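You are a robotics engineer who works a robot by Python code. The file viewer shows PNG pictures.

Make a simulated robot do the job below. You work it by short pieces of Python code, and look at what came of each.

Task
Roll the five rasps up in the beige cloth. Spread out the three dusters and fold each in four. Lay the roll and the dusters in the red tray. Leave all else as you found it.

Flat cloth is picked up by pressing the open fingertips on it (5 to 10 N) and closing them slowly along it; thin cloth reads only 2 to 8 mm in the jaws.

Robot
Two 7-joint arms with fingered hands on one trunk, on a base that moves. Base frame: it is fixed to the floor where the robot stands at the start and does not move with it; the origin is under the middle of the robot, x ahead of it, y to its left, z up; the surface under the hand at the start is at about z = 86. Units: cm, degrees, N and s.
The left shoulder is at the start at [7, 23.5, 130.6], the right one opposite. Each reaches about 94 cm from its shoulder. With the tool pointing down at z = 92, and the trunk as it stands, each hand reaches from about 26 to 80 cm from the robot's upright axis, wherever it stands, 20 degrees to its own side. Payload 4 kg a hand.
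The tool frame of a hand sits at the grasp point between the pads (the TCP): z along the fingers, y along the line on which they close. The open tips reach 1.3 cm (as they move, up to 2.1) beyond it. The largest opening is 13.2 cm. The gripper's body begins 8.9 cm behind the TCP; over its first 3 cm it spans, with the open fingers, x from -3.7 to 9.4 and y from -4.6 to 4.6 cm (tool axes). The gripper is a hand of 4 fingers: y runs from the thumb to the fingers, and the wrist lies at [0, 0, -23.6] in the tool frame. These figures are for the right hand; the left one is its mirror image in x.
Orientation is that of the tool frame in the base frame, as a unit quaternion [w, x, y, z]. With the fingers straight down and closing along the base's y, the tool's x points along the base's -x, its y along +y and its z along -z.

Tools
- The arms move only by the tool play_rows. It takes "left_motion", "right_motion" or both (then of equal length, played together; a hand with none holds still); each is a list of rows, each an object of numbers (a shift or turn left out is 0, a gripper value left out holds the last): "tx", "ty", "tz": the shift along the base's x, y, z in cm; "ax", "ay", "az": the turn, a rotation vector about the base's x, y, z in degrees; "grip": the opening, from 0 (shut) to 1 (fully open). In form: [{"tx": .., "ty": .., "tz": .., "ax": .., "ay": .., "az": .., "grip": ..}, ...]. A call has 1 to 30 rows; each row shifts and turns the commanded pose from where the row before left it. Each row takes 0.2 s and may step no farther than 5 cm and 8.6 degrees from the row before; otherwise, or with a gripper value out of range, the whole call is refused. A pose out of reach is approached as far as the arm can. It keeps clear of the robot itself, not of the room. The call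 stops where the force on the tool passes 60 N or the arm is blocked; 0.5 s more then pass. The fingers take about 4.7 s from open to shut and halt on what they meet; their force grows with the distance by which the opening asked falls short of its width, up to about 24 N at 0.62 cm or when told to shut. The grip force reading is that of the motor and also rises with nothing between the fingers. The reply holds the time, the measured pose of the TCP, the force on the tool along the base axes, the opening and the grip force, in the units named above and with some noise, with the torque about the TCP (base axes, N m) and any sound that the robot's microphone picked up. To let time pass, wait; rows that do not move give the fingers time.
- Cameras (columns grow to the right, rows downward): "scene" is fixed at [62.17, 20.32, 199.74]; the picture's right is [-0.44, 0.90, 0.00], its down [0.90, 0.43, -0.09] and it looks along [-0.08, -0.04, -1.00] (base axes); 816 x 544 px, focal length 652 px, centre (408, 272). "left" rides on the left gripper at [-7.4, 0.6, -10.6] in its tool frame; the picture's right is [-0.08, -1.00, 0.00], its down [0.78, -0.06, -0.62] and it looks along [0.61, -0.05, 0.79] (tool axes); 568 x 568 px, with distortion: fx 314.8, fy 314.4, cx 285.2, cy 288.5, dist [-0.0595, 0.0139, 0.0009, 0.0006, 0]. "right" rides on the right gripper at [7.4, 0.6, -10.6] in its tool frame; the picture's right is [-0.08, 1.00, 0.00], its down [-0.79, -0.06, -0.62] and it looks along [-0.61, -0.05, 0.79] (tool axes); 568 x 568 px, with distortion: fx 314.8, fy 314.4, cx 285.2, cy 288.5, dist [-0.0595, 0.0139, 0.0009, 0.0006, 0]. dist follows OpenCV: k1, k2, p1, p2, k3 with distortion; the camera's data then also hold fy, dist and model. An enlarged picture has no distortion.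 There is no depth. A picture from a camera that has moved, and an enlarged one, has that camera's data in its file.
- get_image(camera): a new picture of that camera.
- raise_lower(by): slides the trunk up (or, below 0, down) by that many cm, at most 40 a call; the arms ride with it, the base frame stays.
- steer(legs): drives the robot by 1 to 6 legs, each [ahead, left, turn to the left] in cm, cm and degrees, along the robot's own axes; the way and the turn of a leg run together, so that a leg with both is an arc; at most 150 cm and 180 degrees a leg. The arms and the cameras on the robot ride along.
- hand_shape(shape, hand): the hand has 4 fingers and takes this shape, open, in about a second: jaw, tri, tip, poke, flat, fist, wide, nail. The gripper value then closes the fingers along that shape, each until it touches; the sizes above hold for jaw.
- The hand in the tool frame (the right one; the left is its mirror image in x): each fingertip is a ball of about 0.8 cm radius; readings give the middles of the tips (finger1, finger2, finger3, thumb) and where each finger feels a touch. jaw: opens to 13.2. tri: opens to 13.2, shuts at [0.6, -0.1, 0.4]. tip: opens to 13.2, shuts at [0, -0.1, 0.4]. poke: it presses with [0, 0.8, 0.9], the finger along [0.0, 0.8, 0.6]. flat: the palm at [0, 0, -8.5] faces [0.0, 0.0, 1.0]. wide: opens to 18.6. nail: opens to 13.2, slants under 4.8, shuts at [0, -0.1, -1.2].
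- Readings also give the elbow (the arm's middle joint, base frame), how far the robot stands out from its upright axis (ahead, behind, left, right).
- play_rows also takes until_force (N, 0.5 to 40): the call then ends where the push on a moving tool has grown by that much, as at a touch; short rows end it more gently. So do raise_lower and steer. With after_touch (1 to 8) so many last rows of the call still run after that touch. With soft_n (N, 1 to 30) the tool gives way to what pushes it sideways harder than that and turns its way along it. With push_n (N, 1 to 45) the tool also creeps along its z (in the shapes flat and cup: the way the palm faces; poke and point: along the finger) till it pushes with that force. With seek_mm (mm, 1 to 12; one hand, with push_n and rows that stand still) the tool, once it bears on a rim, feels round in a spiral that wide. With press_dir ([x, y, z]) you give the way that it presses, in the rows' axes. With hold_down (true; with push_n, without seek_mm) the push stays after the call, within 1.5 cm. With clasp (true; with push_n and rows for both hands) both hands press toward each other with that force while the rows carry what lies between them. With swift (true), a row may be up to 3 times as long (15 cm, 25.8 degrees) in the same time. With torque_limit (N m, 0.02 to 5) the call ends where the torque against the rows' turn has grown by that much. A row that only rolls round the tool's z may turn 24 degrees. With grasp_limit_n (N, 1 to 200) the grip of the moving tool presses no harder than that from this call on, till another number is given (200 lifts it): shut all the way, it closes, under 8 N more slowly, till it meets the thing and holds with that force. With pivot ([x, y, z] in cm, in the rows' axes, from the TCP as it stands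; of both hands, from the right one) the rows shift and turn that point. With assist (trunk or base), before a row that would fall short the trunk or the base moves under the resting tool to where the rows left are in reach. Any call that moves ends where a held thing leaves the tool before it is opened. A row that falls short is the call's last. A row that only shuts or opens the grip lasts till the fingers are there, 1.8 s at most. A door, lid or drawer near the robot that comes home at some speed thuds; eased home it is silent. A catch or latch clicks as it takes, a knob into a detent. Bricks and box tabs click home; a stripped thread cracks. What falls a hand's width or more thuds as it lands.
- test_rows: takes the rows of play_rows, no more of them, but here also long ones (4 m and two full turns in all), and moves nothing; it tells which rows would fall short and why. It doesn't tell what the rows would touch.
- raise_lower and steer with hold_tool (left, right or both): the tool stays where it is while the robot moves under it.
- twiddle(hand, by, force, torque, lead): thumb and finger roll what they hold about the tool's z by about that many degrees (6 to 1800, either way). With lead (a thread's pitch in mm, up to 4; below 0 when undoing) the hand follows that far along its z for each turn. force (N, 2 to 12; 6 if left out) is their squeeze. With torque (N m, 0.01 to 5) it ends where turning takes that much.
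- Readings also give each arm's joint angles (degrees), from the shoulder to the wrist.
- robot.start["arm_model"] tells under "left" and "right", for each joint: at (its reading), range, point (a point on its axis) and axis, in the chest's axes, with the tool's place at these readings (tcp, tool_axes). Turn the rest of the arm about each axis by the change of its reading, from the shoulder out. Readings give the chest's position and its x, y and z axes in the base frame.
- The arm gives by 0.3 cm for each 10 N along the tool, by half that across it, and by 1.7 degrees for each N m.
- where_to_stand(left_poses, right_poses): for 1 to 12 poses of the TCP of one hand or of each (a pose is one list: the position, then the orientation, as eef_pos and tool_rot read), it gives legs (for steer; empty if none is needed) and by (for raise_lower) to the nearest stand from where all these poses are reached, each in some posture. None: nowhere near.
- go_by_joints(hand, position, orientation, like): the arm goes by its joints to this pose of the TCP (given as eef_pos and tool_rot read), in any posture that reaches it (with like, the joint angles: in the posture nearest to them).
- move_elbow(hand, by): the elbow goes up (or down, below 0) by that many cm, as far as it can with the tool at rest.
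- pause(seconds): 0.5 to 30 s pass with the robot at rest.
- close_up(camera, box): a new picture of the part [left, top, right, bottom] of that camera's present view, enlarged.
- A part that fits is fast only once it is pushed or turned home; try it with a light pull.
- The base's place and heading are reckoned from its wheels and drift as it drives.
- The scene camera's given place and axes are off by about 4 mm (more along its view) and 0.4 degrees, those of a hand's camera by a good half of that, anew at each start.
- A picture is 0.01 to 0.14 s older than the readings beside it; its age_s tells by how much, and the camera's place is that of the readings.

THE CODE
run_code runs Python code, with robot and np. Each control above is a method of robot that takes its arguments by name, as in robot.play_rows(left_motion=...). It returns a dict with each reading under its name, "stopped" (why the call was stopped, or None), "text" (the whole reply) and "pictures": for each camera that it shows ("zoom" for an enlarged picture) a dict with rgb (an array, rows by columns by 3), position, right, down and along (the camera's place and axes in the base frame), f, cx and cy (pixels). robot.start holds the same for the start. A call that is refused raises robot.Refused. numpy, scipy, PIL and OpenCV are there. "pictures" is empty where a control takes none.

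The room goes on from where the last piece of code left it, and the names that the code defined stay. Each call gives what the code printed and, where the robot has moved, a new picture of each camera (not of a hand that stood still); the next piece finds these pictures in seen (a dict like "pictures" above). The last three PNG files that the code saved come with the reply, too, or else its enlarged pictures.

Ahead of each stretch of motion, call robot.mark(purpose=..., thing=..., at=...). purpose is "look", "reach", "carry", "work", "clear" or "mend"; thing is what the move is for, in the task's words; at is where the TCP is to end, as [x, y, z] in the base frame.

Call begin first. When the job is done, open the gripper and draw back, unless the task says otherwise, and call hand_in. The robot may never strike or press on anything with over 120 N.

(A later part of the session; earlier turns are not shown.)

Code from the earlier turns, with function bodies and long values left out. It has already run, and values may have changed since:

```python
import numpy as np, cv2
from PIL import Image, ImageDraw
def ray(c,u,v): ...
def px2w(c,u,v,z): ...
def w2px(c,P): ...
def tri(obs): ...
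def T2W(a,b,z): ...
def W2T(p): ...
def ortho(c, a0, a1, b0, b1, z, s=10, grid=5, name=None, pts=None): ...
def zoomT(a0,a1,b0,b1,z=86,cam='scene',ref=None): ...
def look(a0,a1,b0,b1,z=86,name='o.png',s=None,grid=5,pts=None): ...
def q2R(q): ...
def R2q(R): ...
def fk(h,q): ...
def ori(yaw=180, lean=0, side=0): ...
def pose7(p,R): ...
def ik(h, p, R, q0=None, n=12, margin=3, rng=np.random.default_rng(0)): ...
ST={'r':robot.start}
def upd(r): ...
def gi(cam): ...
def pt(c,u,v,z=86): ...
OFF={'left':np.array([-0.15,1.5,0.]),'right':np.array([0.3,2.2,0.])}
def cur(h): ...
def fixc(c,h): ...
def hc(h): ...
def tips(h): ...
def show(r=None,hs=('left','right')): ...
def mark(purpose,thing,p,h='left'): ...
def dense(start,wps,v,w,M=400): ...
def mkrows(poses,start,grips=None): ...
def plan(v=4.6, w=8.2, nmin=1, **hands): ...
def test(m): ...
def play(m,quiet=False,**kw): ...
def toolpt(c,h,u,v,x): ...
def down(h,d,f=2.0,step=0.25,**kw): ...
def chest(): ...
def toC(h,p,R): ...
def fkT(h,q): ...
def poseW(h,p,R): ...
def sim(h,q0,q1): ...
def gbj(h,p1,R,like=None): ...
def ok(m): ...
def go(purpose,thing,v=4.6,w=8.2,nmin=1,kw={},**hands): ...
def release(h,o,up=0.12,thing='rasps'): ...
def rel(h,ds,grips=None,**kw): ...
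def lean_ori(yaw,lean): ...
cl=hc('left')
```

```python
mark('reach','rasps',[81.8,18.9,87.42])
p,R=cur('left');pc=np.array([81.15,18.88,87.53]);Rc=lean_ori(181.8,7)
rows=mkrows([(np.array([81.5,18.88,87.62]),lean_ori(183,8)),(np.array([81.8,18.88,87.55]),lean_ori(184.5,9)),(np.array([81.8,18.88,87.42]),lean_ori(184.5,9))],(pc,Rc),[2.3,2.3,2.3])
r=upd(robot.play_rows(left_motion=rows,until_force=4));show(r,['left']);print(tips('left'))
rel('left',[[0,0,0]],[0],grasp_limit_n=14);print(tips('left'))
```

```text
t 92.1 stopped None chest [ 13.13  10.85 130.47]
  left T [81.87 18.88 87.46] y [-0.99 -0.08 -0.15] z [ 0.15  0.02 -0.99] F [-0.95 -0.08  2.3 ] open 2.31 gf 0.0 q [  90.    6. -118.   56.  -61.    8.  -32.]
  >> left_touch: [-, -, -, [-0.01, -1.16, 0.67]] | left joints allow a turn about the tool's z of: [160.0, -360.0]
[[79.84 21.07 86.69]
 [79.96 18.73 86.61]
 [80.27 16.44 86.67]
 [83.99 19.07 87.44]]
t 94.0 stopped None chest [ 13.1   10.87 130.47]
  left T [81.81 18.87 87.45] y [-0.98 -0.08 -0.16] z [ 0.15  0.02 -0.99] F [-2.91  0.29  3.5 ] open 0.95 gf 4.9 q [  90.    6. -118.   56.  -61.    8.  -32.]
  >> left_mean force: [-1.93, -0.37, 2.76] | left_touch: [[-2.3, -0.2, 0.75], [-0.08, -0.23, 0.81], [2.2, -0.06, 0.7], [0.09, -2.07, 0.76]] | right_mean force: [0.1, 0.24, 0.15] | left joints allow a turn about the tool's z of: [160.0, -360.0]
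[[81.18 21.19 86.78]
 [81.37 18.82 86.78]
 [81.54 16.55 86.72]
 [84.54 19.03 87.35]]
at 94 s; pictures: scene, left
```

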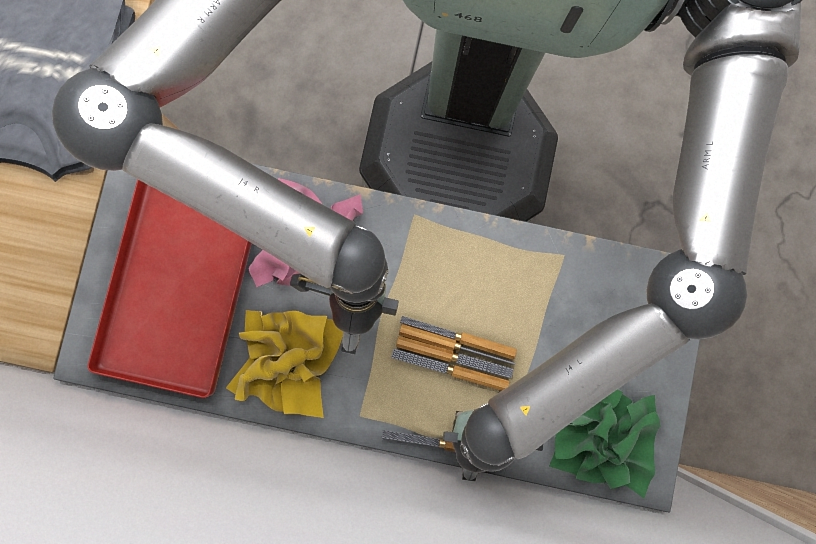

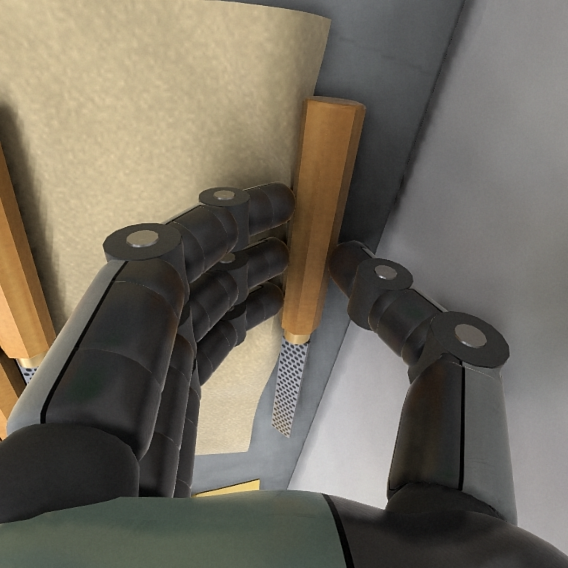

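```python
mark('carry','rasps',[78.5,18.9,88.2])
rel('left',[[-0.05,0,0.2],[-0.15,0,0.25],[-0.5,0,0.2],[-0.9,0,0.05],[-1.0,0,0],[-0.6,0,0]]);print(tips('left'),ST['r']['left_fingertips'])
c,_=look(40,90,-6,36,z=86.5,name='b.png',grid=2)
```

```text
t 96.2 stopped stopped in row 6 (left hand): the held thing left the tool; the commanded pose is now the measured one chest [ 13.16  10.85 130.47]
  left T [78.75 18.95 88.49] y [-0.98 -0.08 -0.16] z [ 0.16  0.02 -0.99] F [0.12 0.07 2.  ] open 0.36 gf 4.4 q [  92.   12. -116.   69.  -62.    2.  -26.]
  >> left_touch: [-, -, -, [-0.1, -1.45, 0.99]] | left joints allow a turn about the tool's z of: [160.0, -210.0] | stopped in row 6 (left hand): the held thing left the tool; the commanded pose is now the measured one
[[78.85 21.25 88.15]
 [78.91 18.94 88.12]
 [79.   16.66 88.12]
 [80.55 19.08 88.55]] [[-2.28, -0.22, 0.4], [0.03, -0.09, 0.39], [2.31, 0.0, 0.36], [0.02, -1.79, 0.23]]
at 96 s; pictures: scene, left, b.png
```

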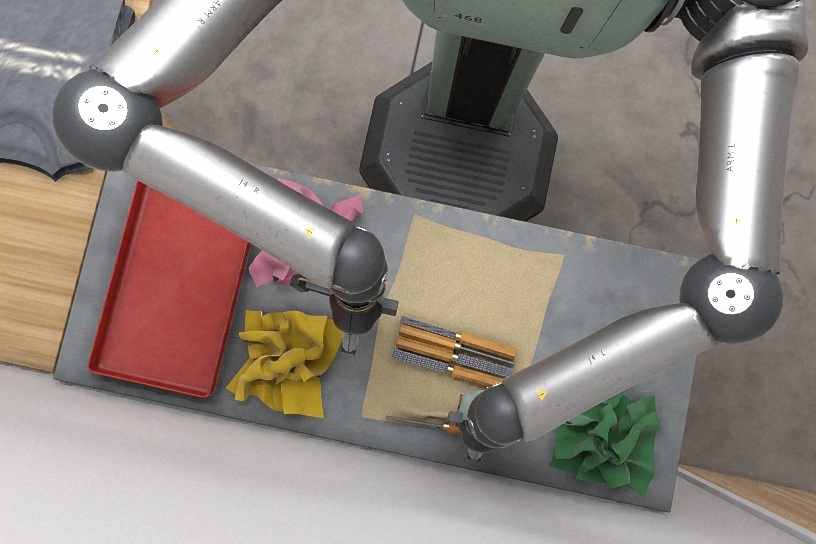

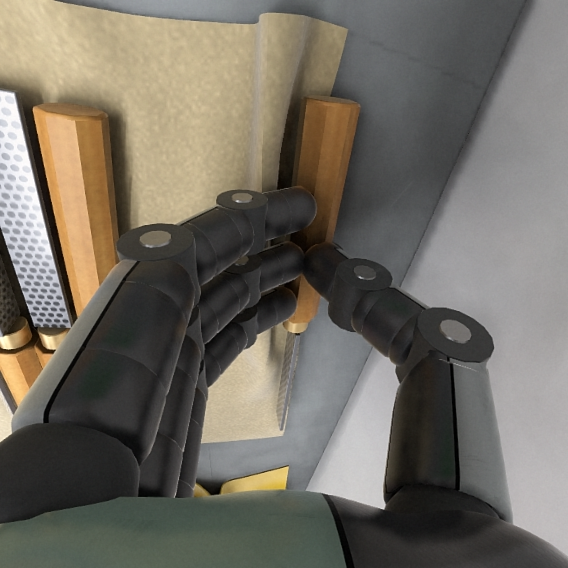

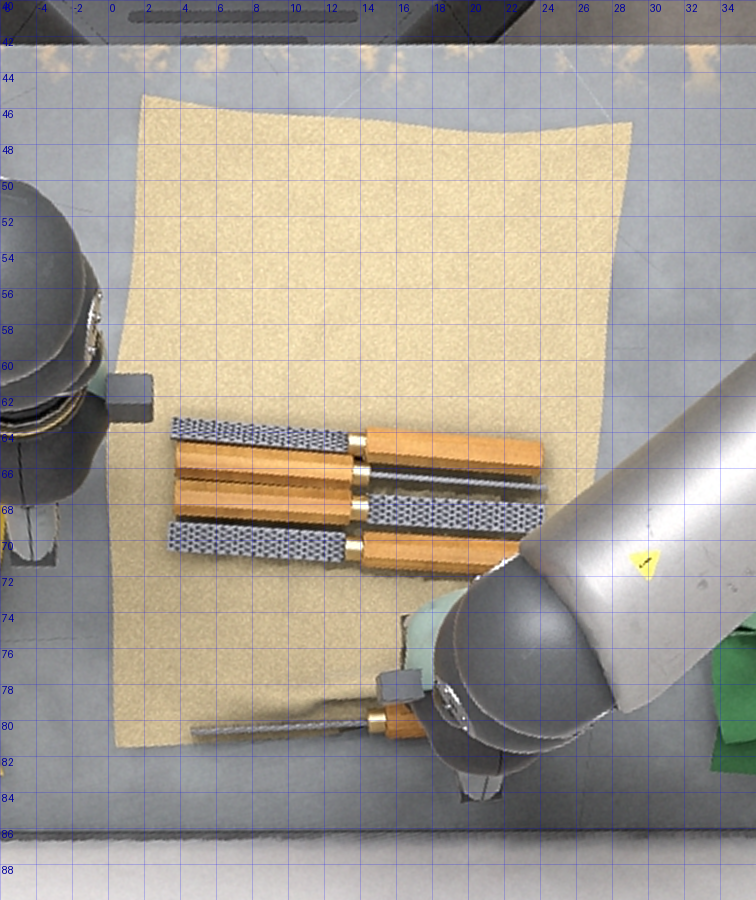

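```python
cl=hc('left');ortho(cl,70,88,0,31,87.0,s=35,grid=1,name='a.png')
z=robot.close_up(camera='left',box=[180,0,420,240])['pictures']['zoom'];Image.fromarray(z['rgb']).save('b.png')
c,_=look(72,88,-2,30,z=87,name='c.png',grid=1)
```

```text
at 96 s; pictures: a.png, b.png, c.png
```

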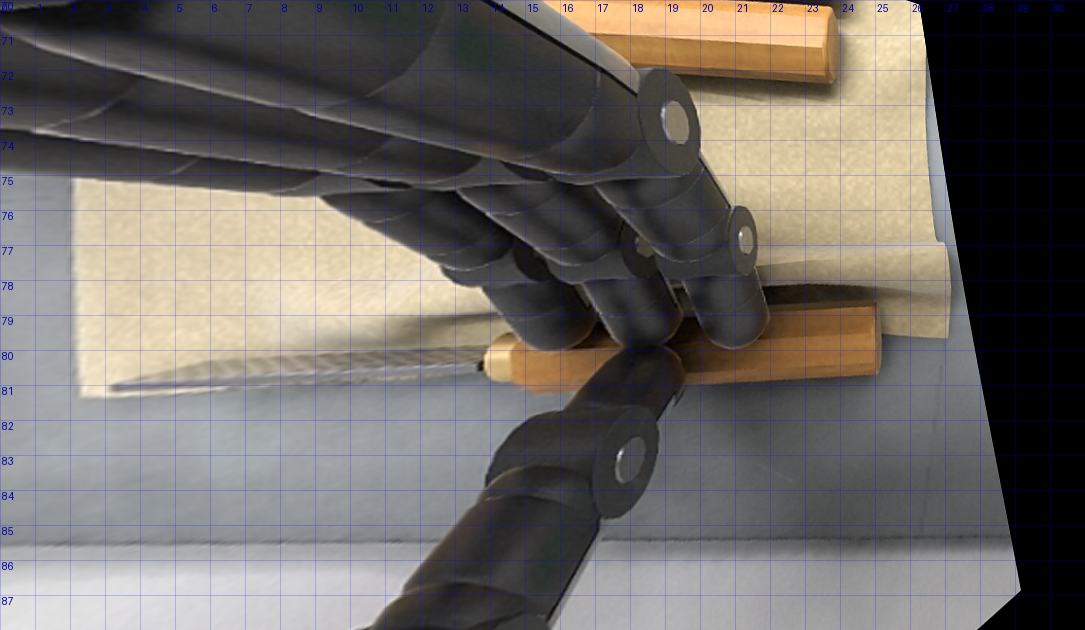

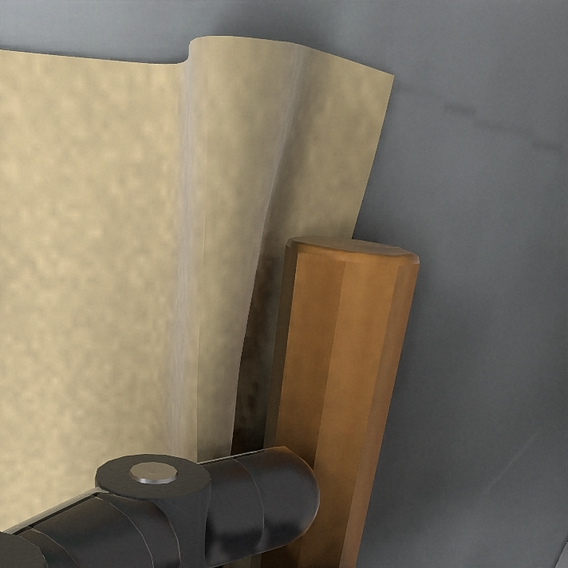

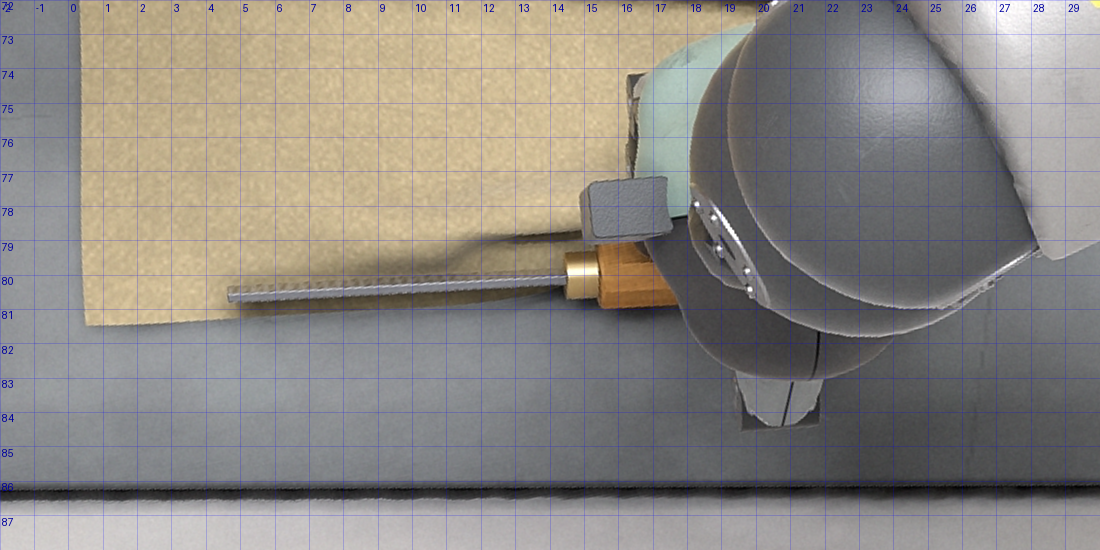

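```python
go('mend','rasps',v=0.7,w=4,nmin=6,left=[([80.0,18.9,89.1],lean_ori(182.7,3),2.3),([80.2,18.9,88.7],lean_ori(182.7,0),2.3)])
mark('mend','rasps',[79.9,18.9,87.3])
rel('left',[[-0.1,0,-0.3],[-0.1,0,-0.3],[-0.07,0,-0.25],[0,0,-0.2],[0,0,-0.2],[0,0,-0.2]],until_force=2.5);print(tips('left'))
cl=hc('left');ortho(cl,70,88,0,31,87.0,s=35,grid=1,name='a.png')
```

```text
t 98.2 stopped None chest [ 13.18  10.84 130.48]
  left T [80.25 18.82 88.64] y [-1.   -0.04  0.  ] z [-0.  0. -1.] F [-0.32 -0.03  0.  ] open 2.24 gf 0.1 q [  90.    2. -120.   46.  -67.   20.  -40.]
  >> left joints allow a turn about the tool's z of: [150.0, -230.0]
t 99.4 stopped stopped in row 3 (left hand): the force on the tool changed by as much as was asked; the commanded pose now lies on the row's line, as far along as the tool got chest [ 13.19  10.84 130.48]
  left T [80.05 18.83 88.29] y [-1.   -0.04  0.  ] z [ 0.  0. -1.] F [0.12 0.49 0.9 ] open 2.24 gf 0.1 q [  90.    2. -120.   47.  -67.   20.  -39.]
  >> left_touch: [-, -, -, [-0.02, -1.6, 1.02]] | left joints allow a turn about the tool's z of: [150.0, -230.0] | stopped in row 3 (left hand): the force on the tool changed by as much as was asked; the commanded pose now lies on the row's line, as far along as the tool got
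[[78.08 21.07 87.77]
 [78.12 18.79 87.81]
 [78.35 16.5  87.83]
 [82.09 18.88 87.88]]
at 99 s; pictures: scene, left, a.png
```

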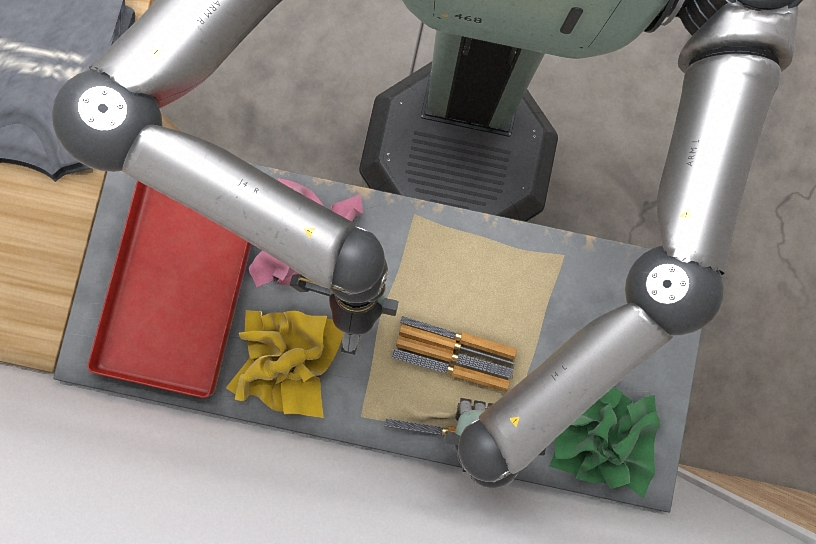

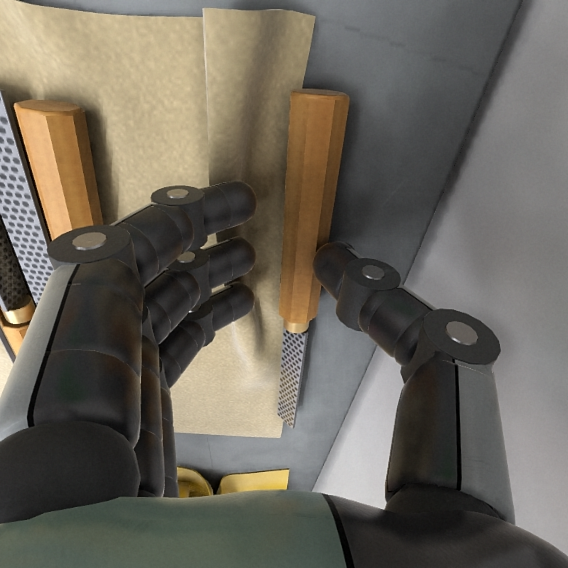

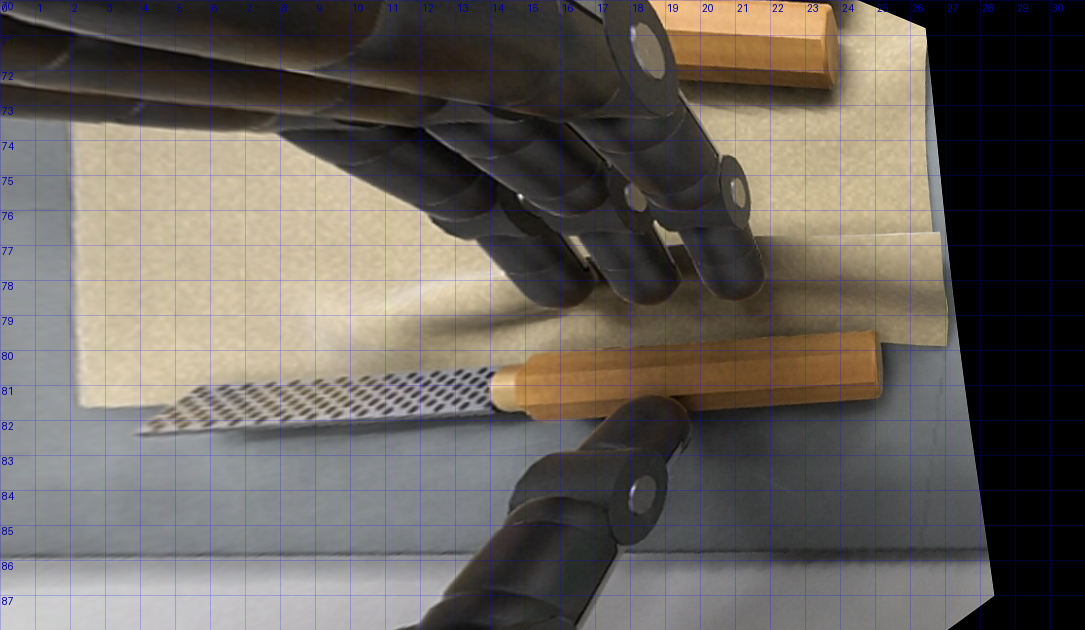

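```python
gi('scene'); show()
go('mend','rasps',v=0.5,w=4,left=[([80.5,18.9,88.3],lean_ori(183.5,1)),([80.7,18.9,88.0],lean_ori(183.8,1.5))])
mark('mend','rasps',[80.7,18.9,87.3])
down('left',0.8,f=2.5,step=0.2);print(tips('left'))
cl=hc('left');ortho(cl,70,88,0,31,87.0,s=35,grid=1,name='a.png')
```

```text
t 99.4 stopped stopped in row 3 (left hand): the force on the tool changed by as much as was asked; the commanded pose now lies on the row's line, as far along as the tool got chest [ 13.19  10.84 130.48]
  left T [80.05 18.83 88.29] y [-1.   -0.04  0.  ] z [ 0.  0. -1.] F [0.12 0.49 0.9 ] open 2.24 gf 0.1 q [  90.    2. -120.   47.  -67.   20.  -39.]
  right T [66.04 -3.11 96.97] y [-0.96 -0.   -0.26] z [ 0.26  0.   -0.96] F [-0.2   0.46  0.2 ] open 2.79 gf 0.0 q [ 102.   30. -110.  113.  -71.  -11.   -9.]
  >> left_touch: [-, -, -, [-0.02, -1.6, 1.02]] | left joints allow a turn about the tool's z of: [150.0, -230.0] | stopped in row 3 (left hand): the force on the tool changed by as much as was asked; the commanded pose now lies on the row's line, as far along as the tool got
t 100.5 stopped None chest [ 13.17  10.83 130.48]
  left T [80.66 18.87 87.98] y [-1.   -0.07 -0.02] z [ 0.02 -0.   -1.  ] F [-0.1   0.44 -0.3 ] open 2.24 gf 0.1 q [  89.    3. -120.   47.  -66.   18.  -38.]
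  >> left joints allow a turn about the tool's z of: [150.0, -240.0]
t 102.4 stopped stopped in row 4 (left hand): the force on the tool changed by as much as was asked; the commanded pose now lies on the row's line, as far along as the tool got chest [ 13.17  10.84 130.48]
  left T [80.66 18.92 87.31] y [-1.   -0.07 -0.02] z [ 0.02 -0.   -1.  ] F [0.17 0.27 1.1 ] open 2.3 gf 0.1 q [  89.    2. -120.   46.  -66.   18.  -38.]
  >> left joints allow a turn about the tool's z of: [150.0, -240.0] | stopped in row 4 (left hand): the force on the tool changed by as much as was asked; the commanded pose now lies on the row's line, as far along as the tool got
[[78.58 21.04 86.78]
 [78.74 18.83 86.79]
 [79.03 16.54 86.82]
 [82.87 19.07 86.97]]
at 102 s; pictures: scene, left, a.png
```

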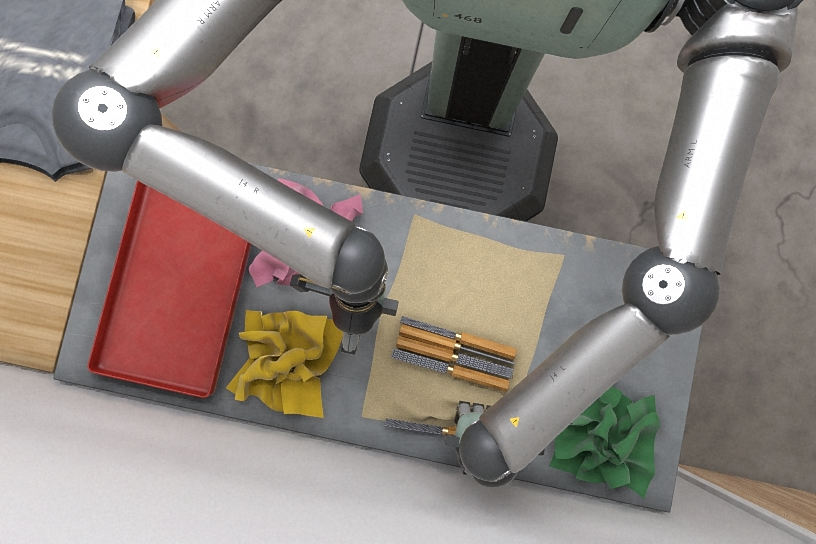

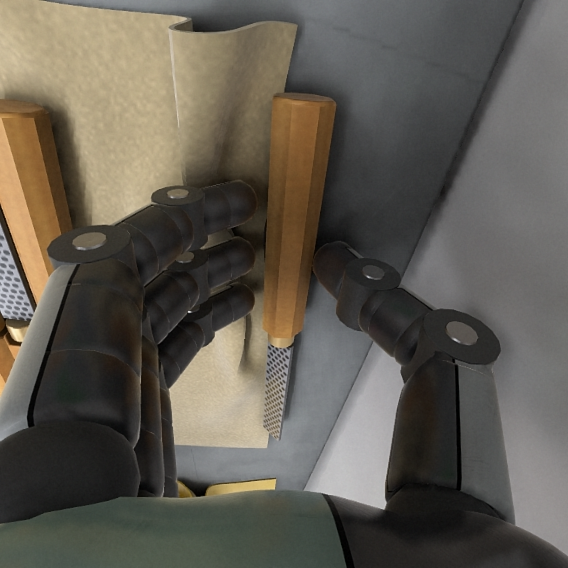

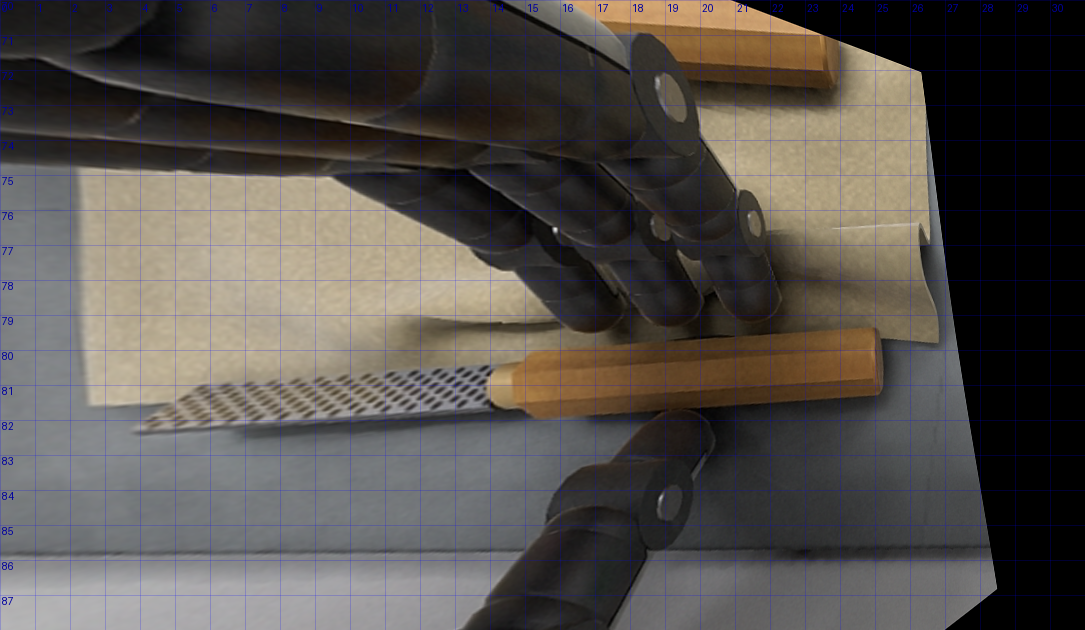

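```python
rel('left',[[0,0,0]],[0],grasp_limit_n=14);print(tips('left'))
if ST['r']['left_grasp_force']>10:
    p,_=cur('left')
    go('carry','rasps',v=2,left=[(p+[-0.1,0,1.5],None),(p+[-2.5,0,5],lean_ori(181,-3))])
    c,_=look(58,88,-3,31,z=87,name='b.png',grid=1)
```

```text
t 103.7 stopped None chest [ 13.17  10.84 130.48]
  left T [80.66 18.91 87.31] y [-1.   -0.07 -0.02] z [ 0.02 -0.   -1.  ] F [0.07 0.29 0.9 ] open 1.45 gf 13.9 q [  89.    2. -120.   46.  -66.   18.  -38.]
  >> left_mean force: [-0.23, 0.16, 1.05] | left_touch: [[-2.36, 0.85, 0.47], [0.05, 0.8, 0.51], [2.3, 0.94, 0.47], [0.03, -0.98, 0.37]] | right_mean force: [-0.18, 0.43, 0.13] | left joints allow a turn about the tool's z of: [150.0, -240.0]
[[79.07 21.17 86.78]
 [79.3  18.86 86.77]
 [79.35 16.5  86.75]
 [82.33 19.03 87.04]]
t 105.1 stopped None chest [ 13.17  10.86 130.48]
  left T [78.19 18.95 92.36] y [-1.   -0.02  0.05] z [-0.05 -0.   -1.  ] F [-0.24  0.26 -0.8 ] open 1.46 gf 14.3 q [  94.    5. -117.   53.  -72.   21.  -39.]
  >> left_touch: [[-2.34, 0.77, 0.49], [-0.05, 0.91, 0.58], [2.3, 0.83, 0.47], [0.01, -1.12, 0.46]] | left joints allow a turn about the tool's z of: [150.0, -220.0]
at 105 s; pictures: scene, left, b.png
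```

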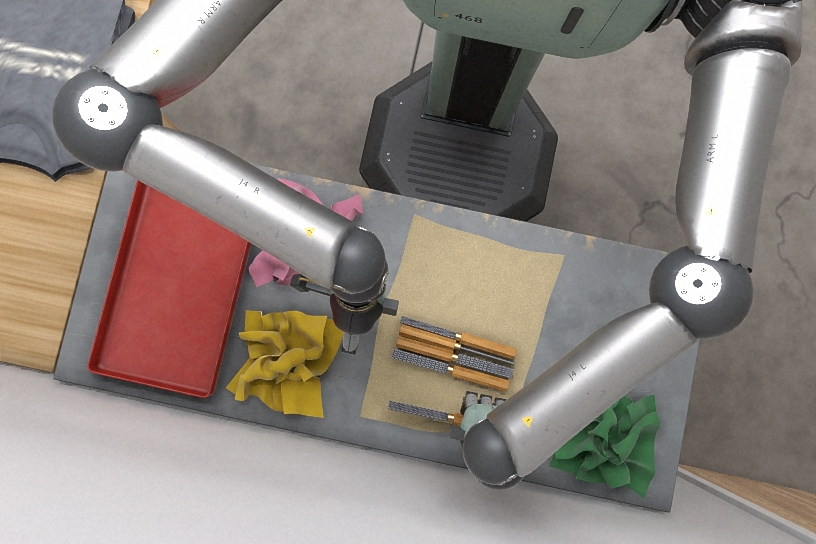

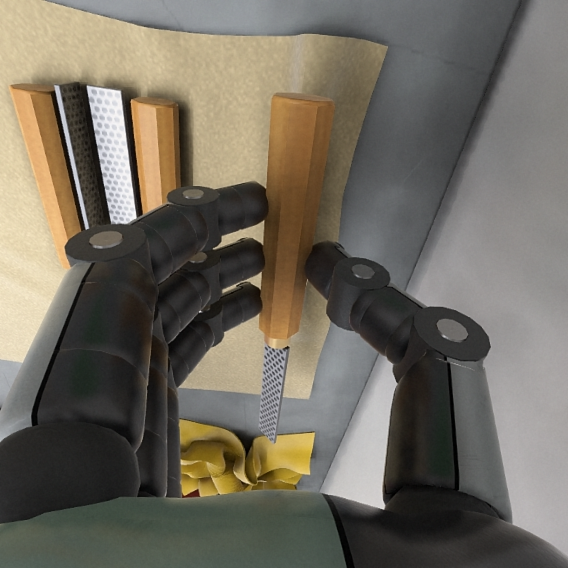

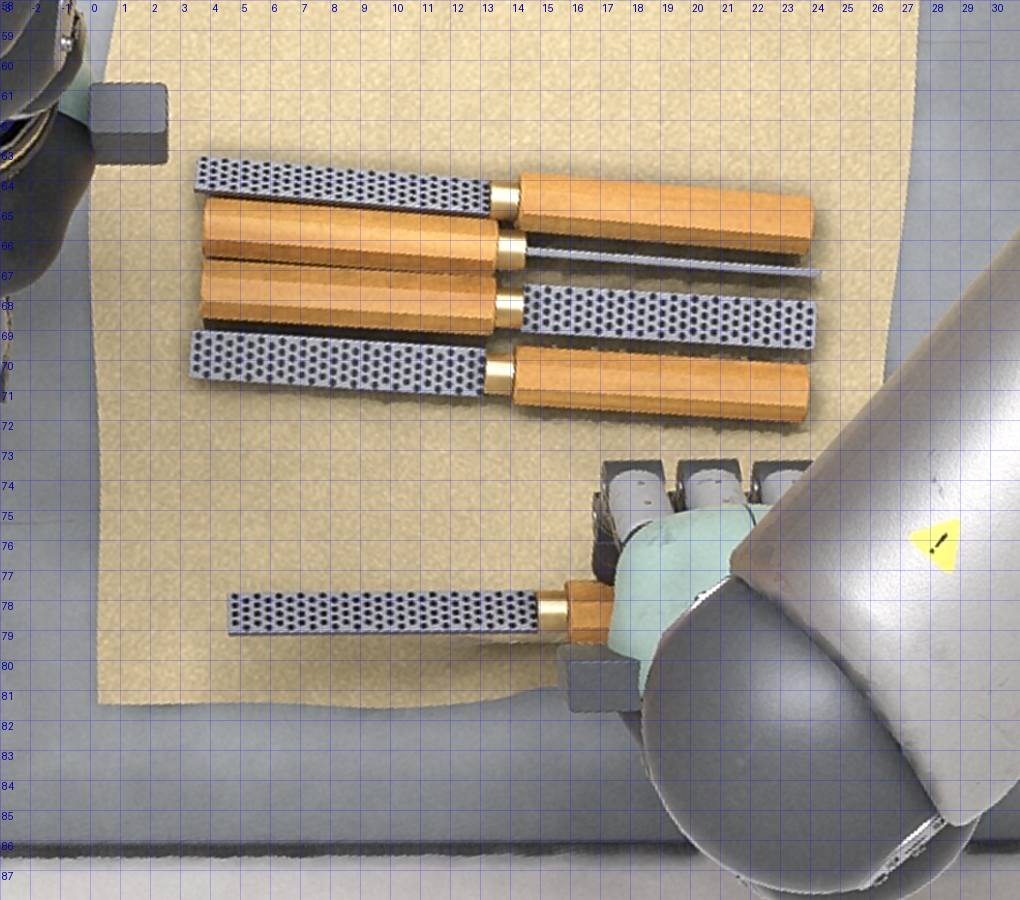

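```python
OFF['left']=np.array([-0.7,1.45,0])
go('carry','rasps',v=3,left=[([70,17.9,92],lean_ori(177.8,0)),([68.35,17.75,89.9],lean_ori(177.2,0))])
cl=hc('left');ortho(cl,60,78,0,31,87.1,s=35,grid=1,name='a.png')
c,_=look(58,84,-3,31,z=88.5,name='b.png',grid=1)
```

```text
t 107.2 stopped None chest [ 13.15  10.86 130.48]
  left T [68.48 17.77 89.84] y [-1.    0.05  0.  ] z [-0.  0. -1.] F [-0.17  0.14 -0.9 ] open 1.46 gf 14.0 q [  93.   17. -112.   85.  -70.    4.  -24.]
  >> left_touch: [[-2.35, 0.85, 0.51], [0.07, 0.87, 0.51], [2.33, 0.93, 0.44], [0.02, -0.97, 0.35]] | left joints allow a turn about the tool's z of: [160.0, -200.0]
at 107 s; pictures: scene, left, a.png, b.png
```

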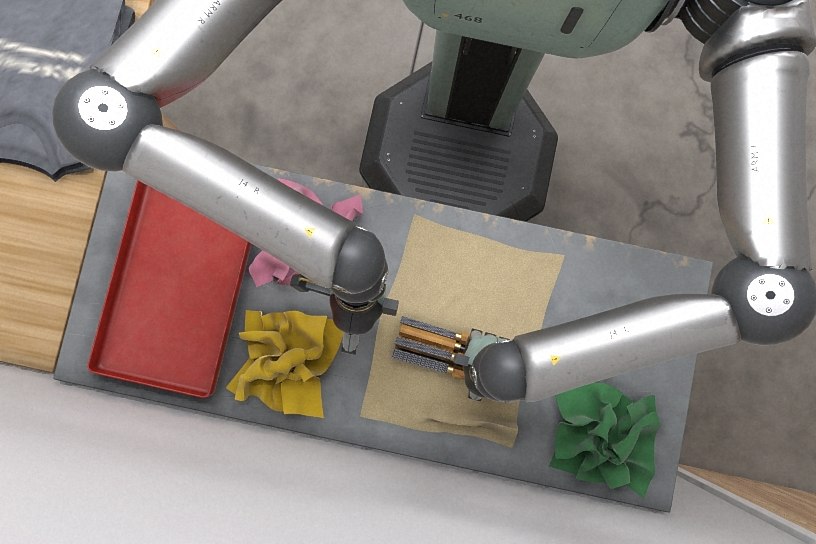

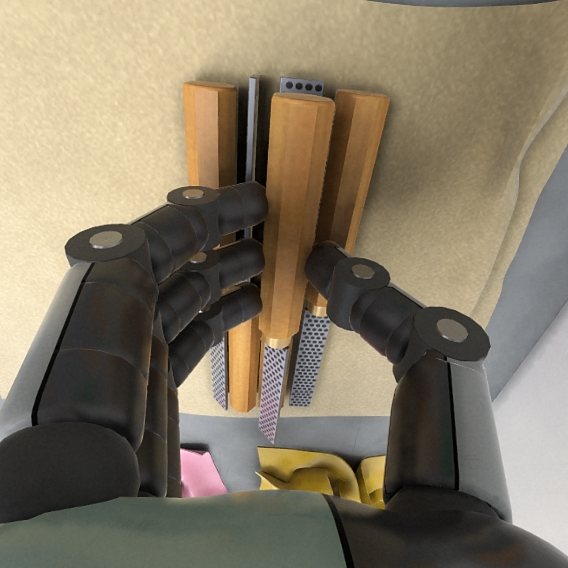

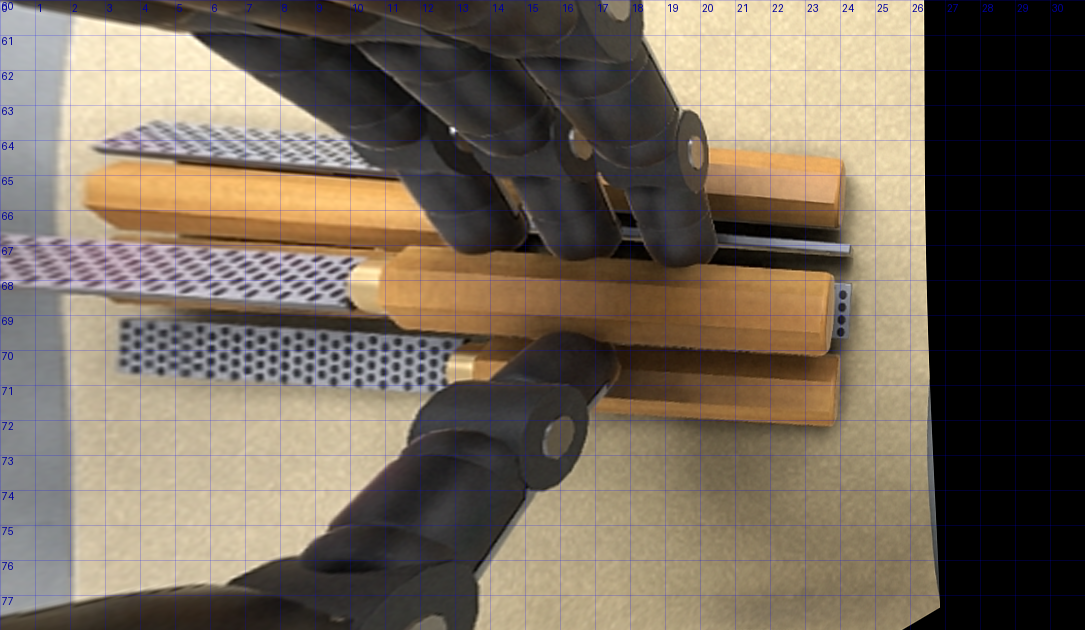

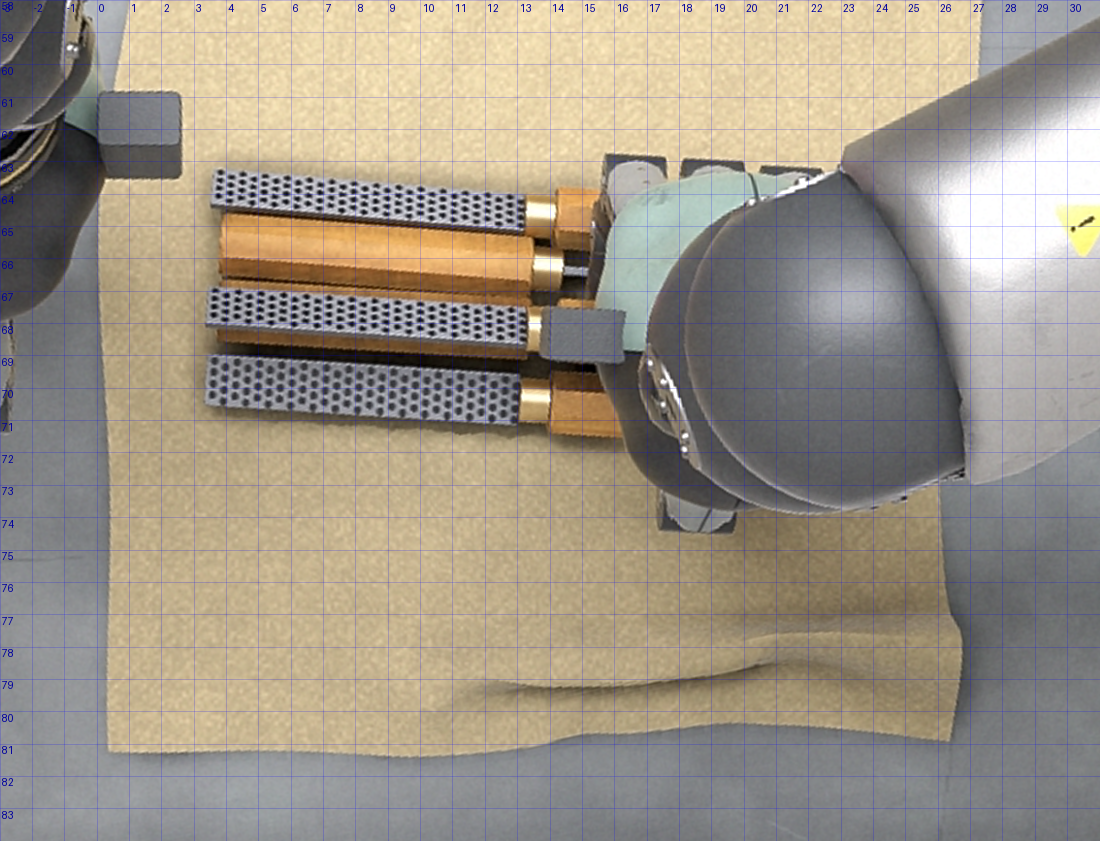

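```python
mark('carry','rasps',[68.3,17.8,89.0])
rel('left',[[-0.07,0.05,-0.25],[-0.07,0.05,-0.25],[0,0,-0.2],[0,0,-0.15]],until_force=1.2)
release('left',2.6,up=0)
c,_=look(58,84,-3,31,z=88,name='b.png',grid=1)
```

```text
t 108.9 stopped stopped in row 4 (left hand): the force on the tool changed by as much as was asked; the commanded pose now lies on the row's line, as far along as the tool got chest [ 13.14  10.86 130.48]
  left T [68.26 17.84 89.04] y [-1.    0.05  0.  ] z [-0.  0. -1.] F [0.02 0.1  0.3 ] open 1.46 gf 14.0 q [  92.   17. -112.   85.  -69.    3.  -24.]
  >> left_touch: [[-2.29, 0.84, 0.57], [0.05, 0.93, 0.44], [2.25, 0.84, 0.51], [-0.04, -1.01, 0.36]] | left joints allow a turn about the tool's z of: [160.0, -200.0] | stopped in row 4 (left hand): the force on the tool changed by as much as was asked; the commanded pose now lies on the row's line, as far along as the tool got
t 110.2 stopped None chest [ 13.13  10.87 130.48]
  left T [68.26 17.84 89.06] y [-1.    0.05  0.  ] z [-0.  0. -1.] F [-0.32 -0.03  0.8 ] open 2.62 gf 0.0 q [  92.   17. -112.   85.  -69.    4.  -24.]
  >> left_mean force: [-0.17, 0.04, 0.53] | left_touch: [-, -, -, [-0.38, -2.72, 1.54]] | right_mean force: [0.11, 0.42, 0.27] | left joints allow a turn about the tool's z of: [160.0, -200.0]
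at 110 s; pictures: scene, left, b.png
```

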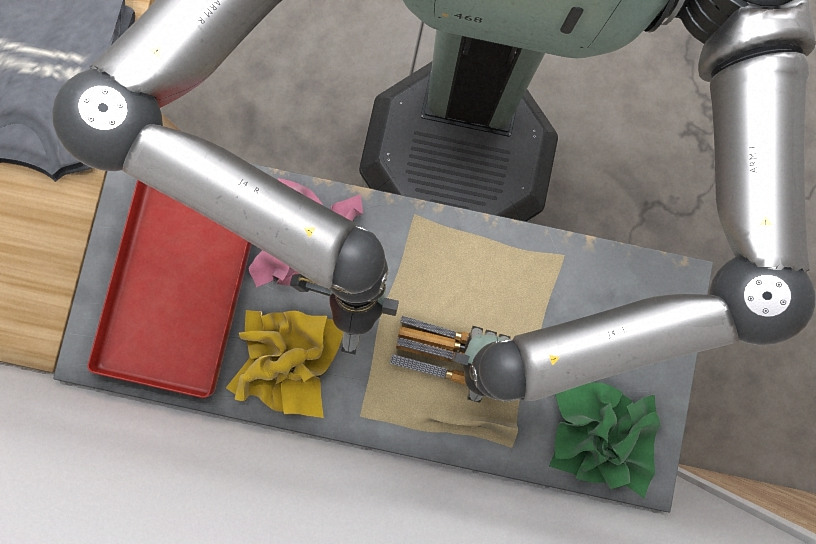

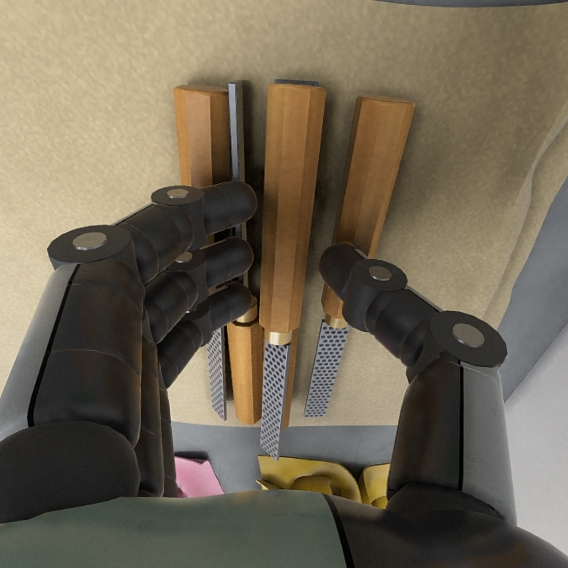

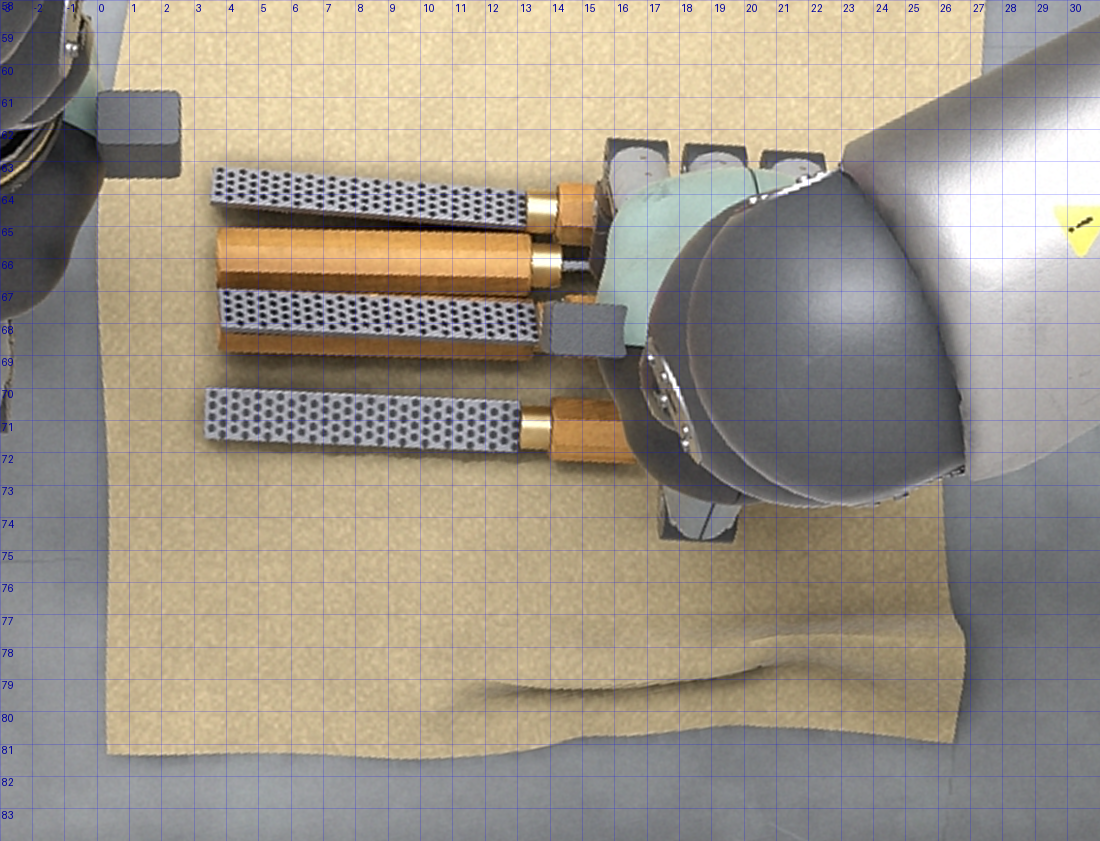

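```python
p,_=cur('left')
go('reach','beige cloth',v=3.5,left=[(p+[0,0,2.2],None,2.0),([75,21.3,92],None,2.0),([78.4,22.5,89.5],ori(178),2.0)],right=[([74,1.5,94.5],ori(179,6),2.7),([78.8,4.5,89.5],ori(178),2.7)])
cl=hc('left');cr=hc('right')
a=ortho(cl,68,88,10,31,86.1,s=28,grid=1,name='a.png');b=ortho(cr,68,88,-5,16,86.1,s=28,grid=1,name='b.png')
c,_=look(42,88,-4,34,z=86.1,name='c.png',grid=2)
```

```text
t 112.8 stopped None chest [ 13.24  10.95 130.47]
  left T [78.4  22.48 89.37] y [-1.    0.04 -0.01] z [ 0.01 -0.   -1.  ] F [-0.44  0.31  0.  ] open 2.11 gf 0.1 q [  92.   11. -116.   58.  -68.   14.  -43.]
  right T [78.81  4.51 89.49] y [-1.    0.03 -0.  ] z [ 0. -0. -1.] F [-0.44  0.31  0.6 ] open 2.79 gf 0.0 q [  90.   -2. -117.   44.  -70.   19.  -38.]
  >> left joints allow a turn about the tool's z of: [150.0, -230.0] | right joints allow a turn about the tool's z of: [230.0, -160.0]
at 113 s; pictures: scene, right, left, a.png, b.png, c.png
```

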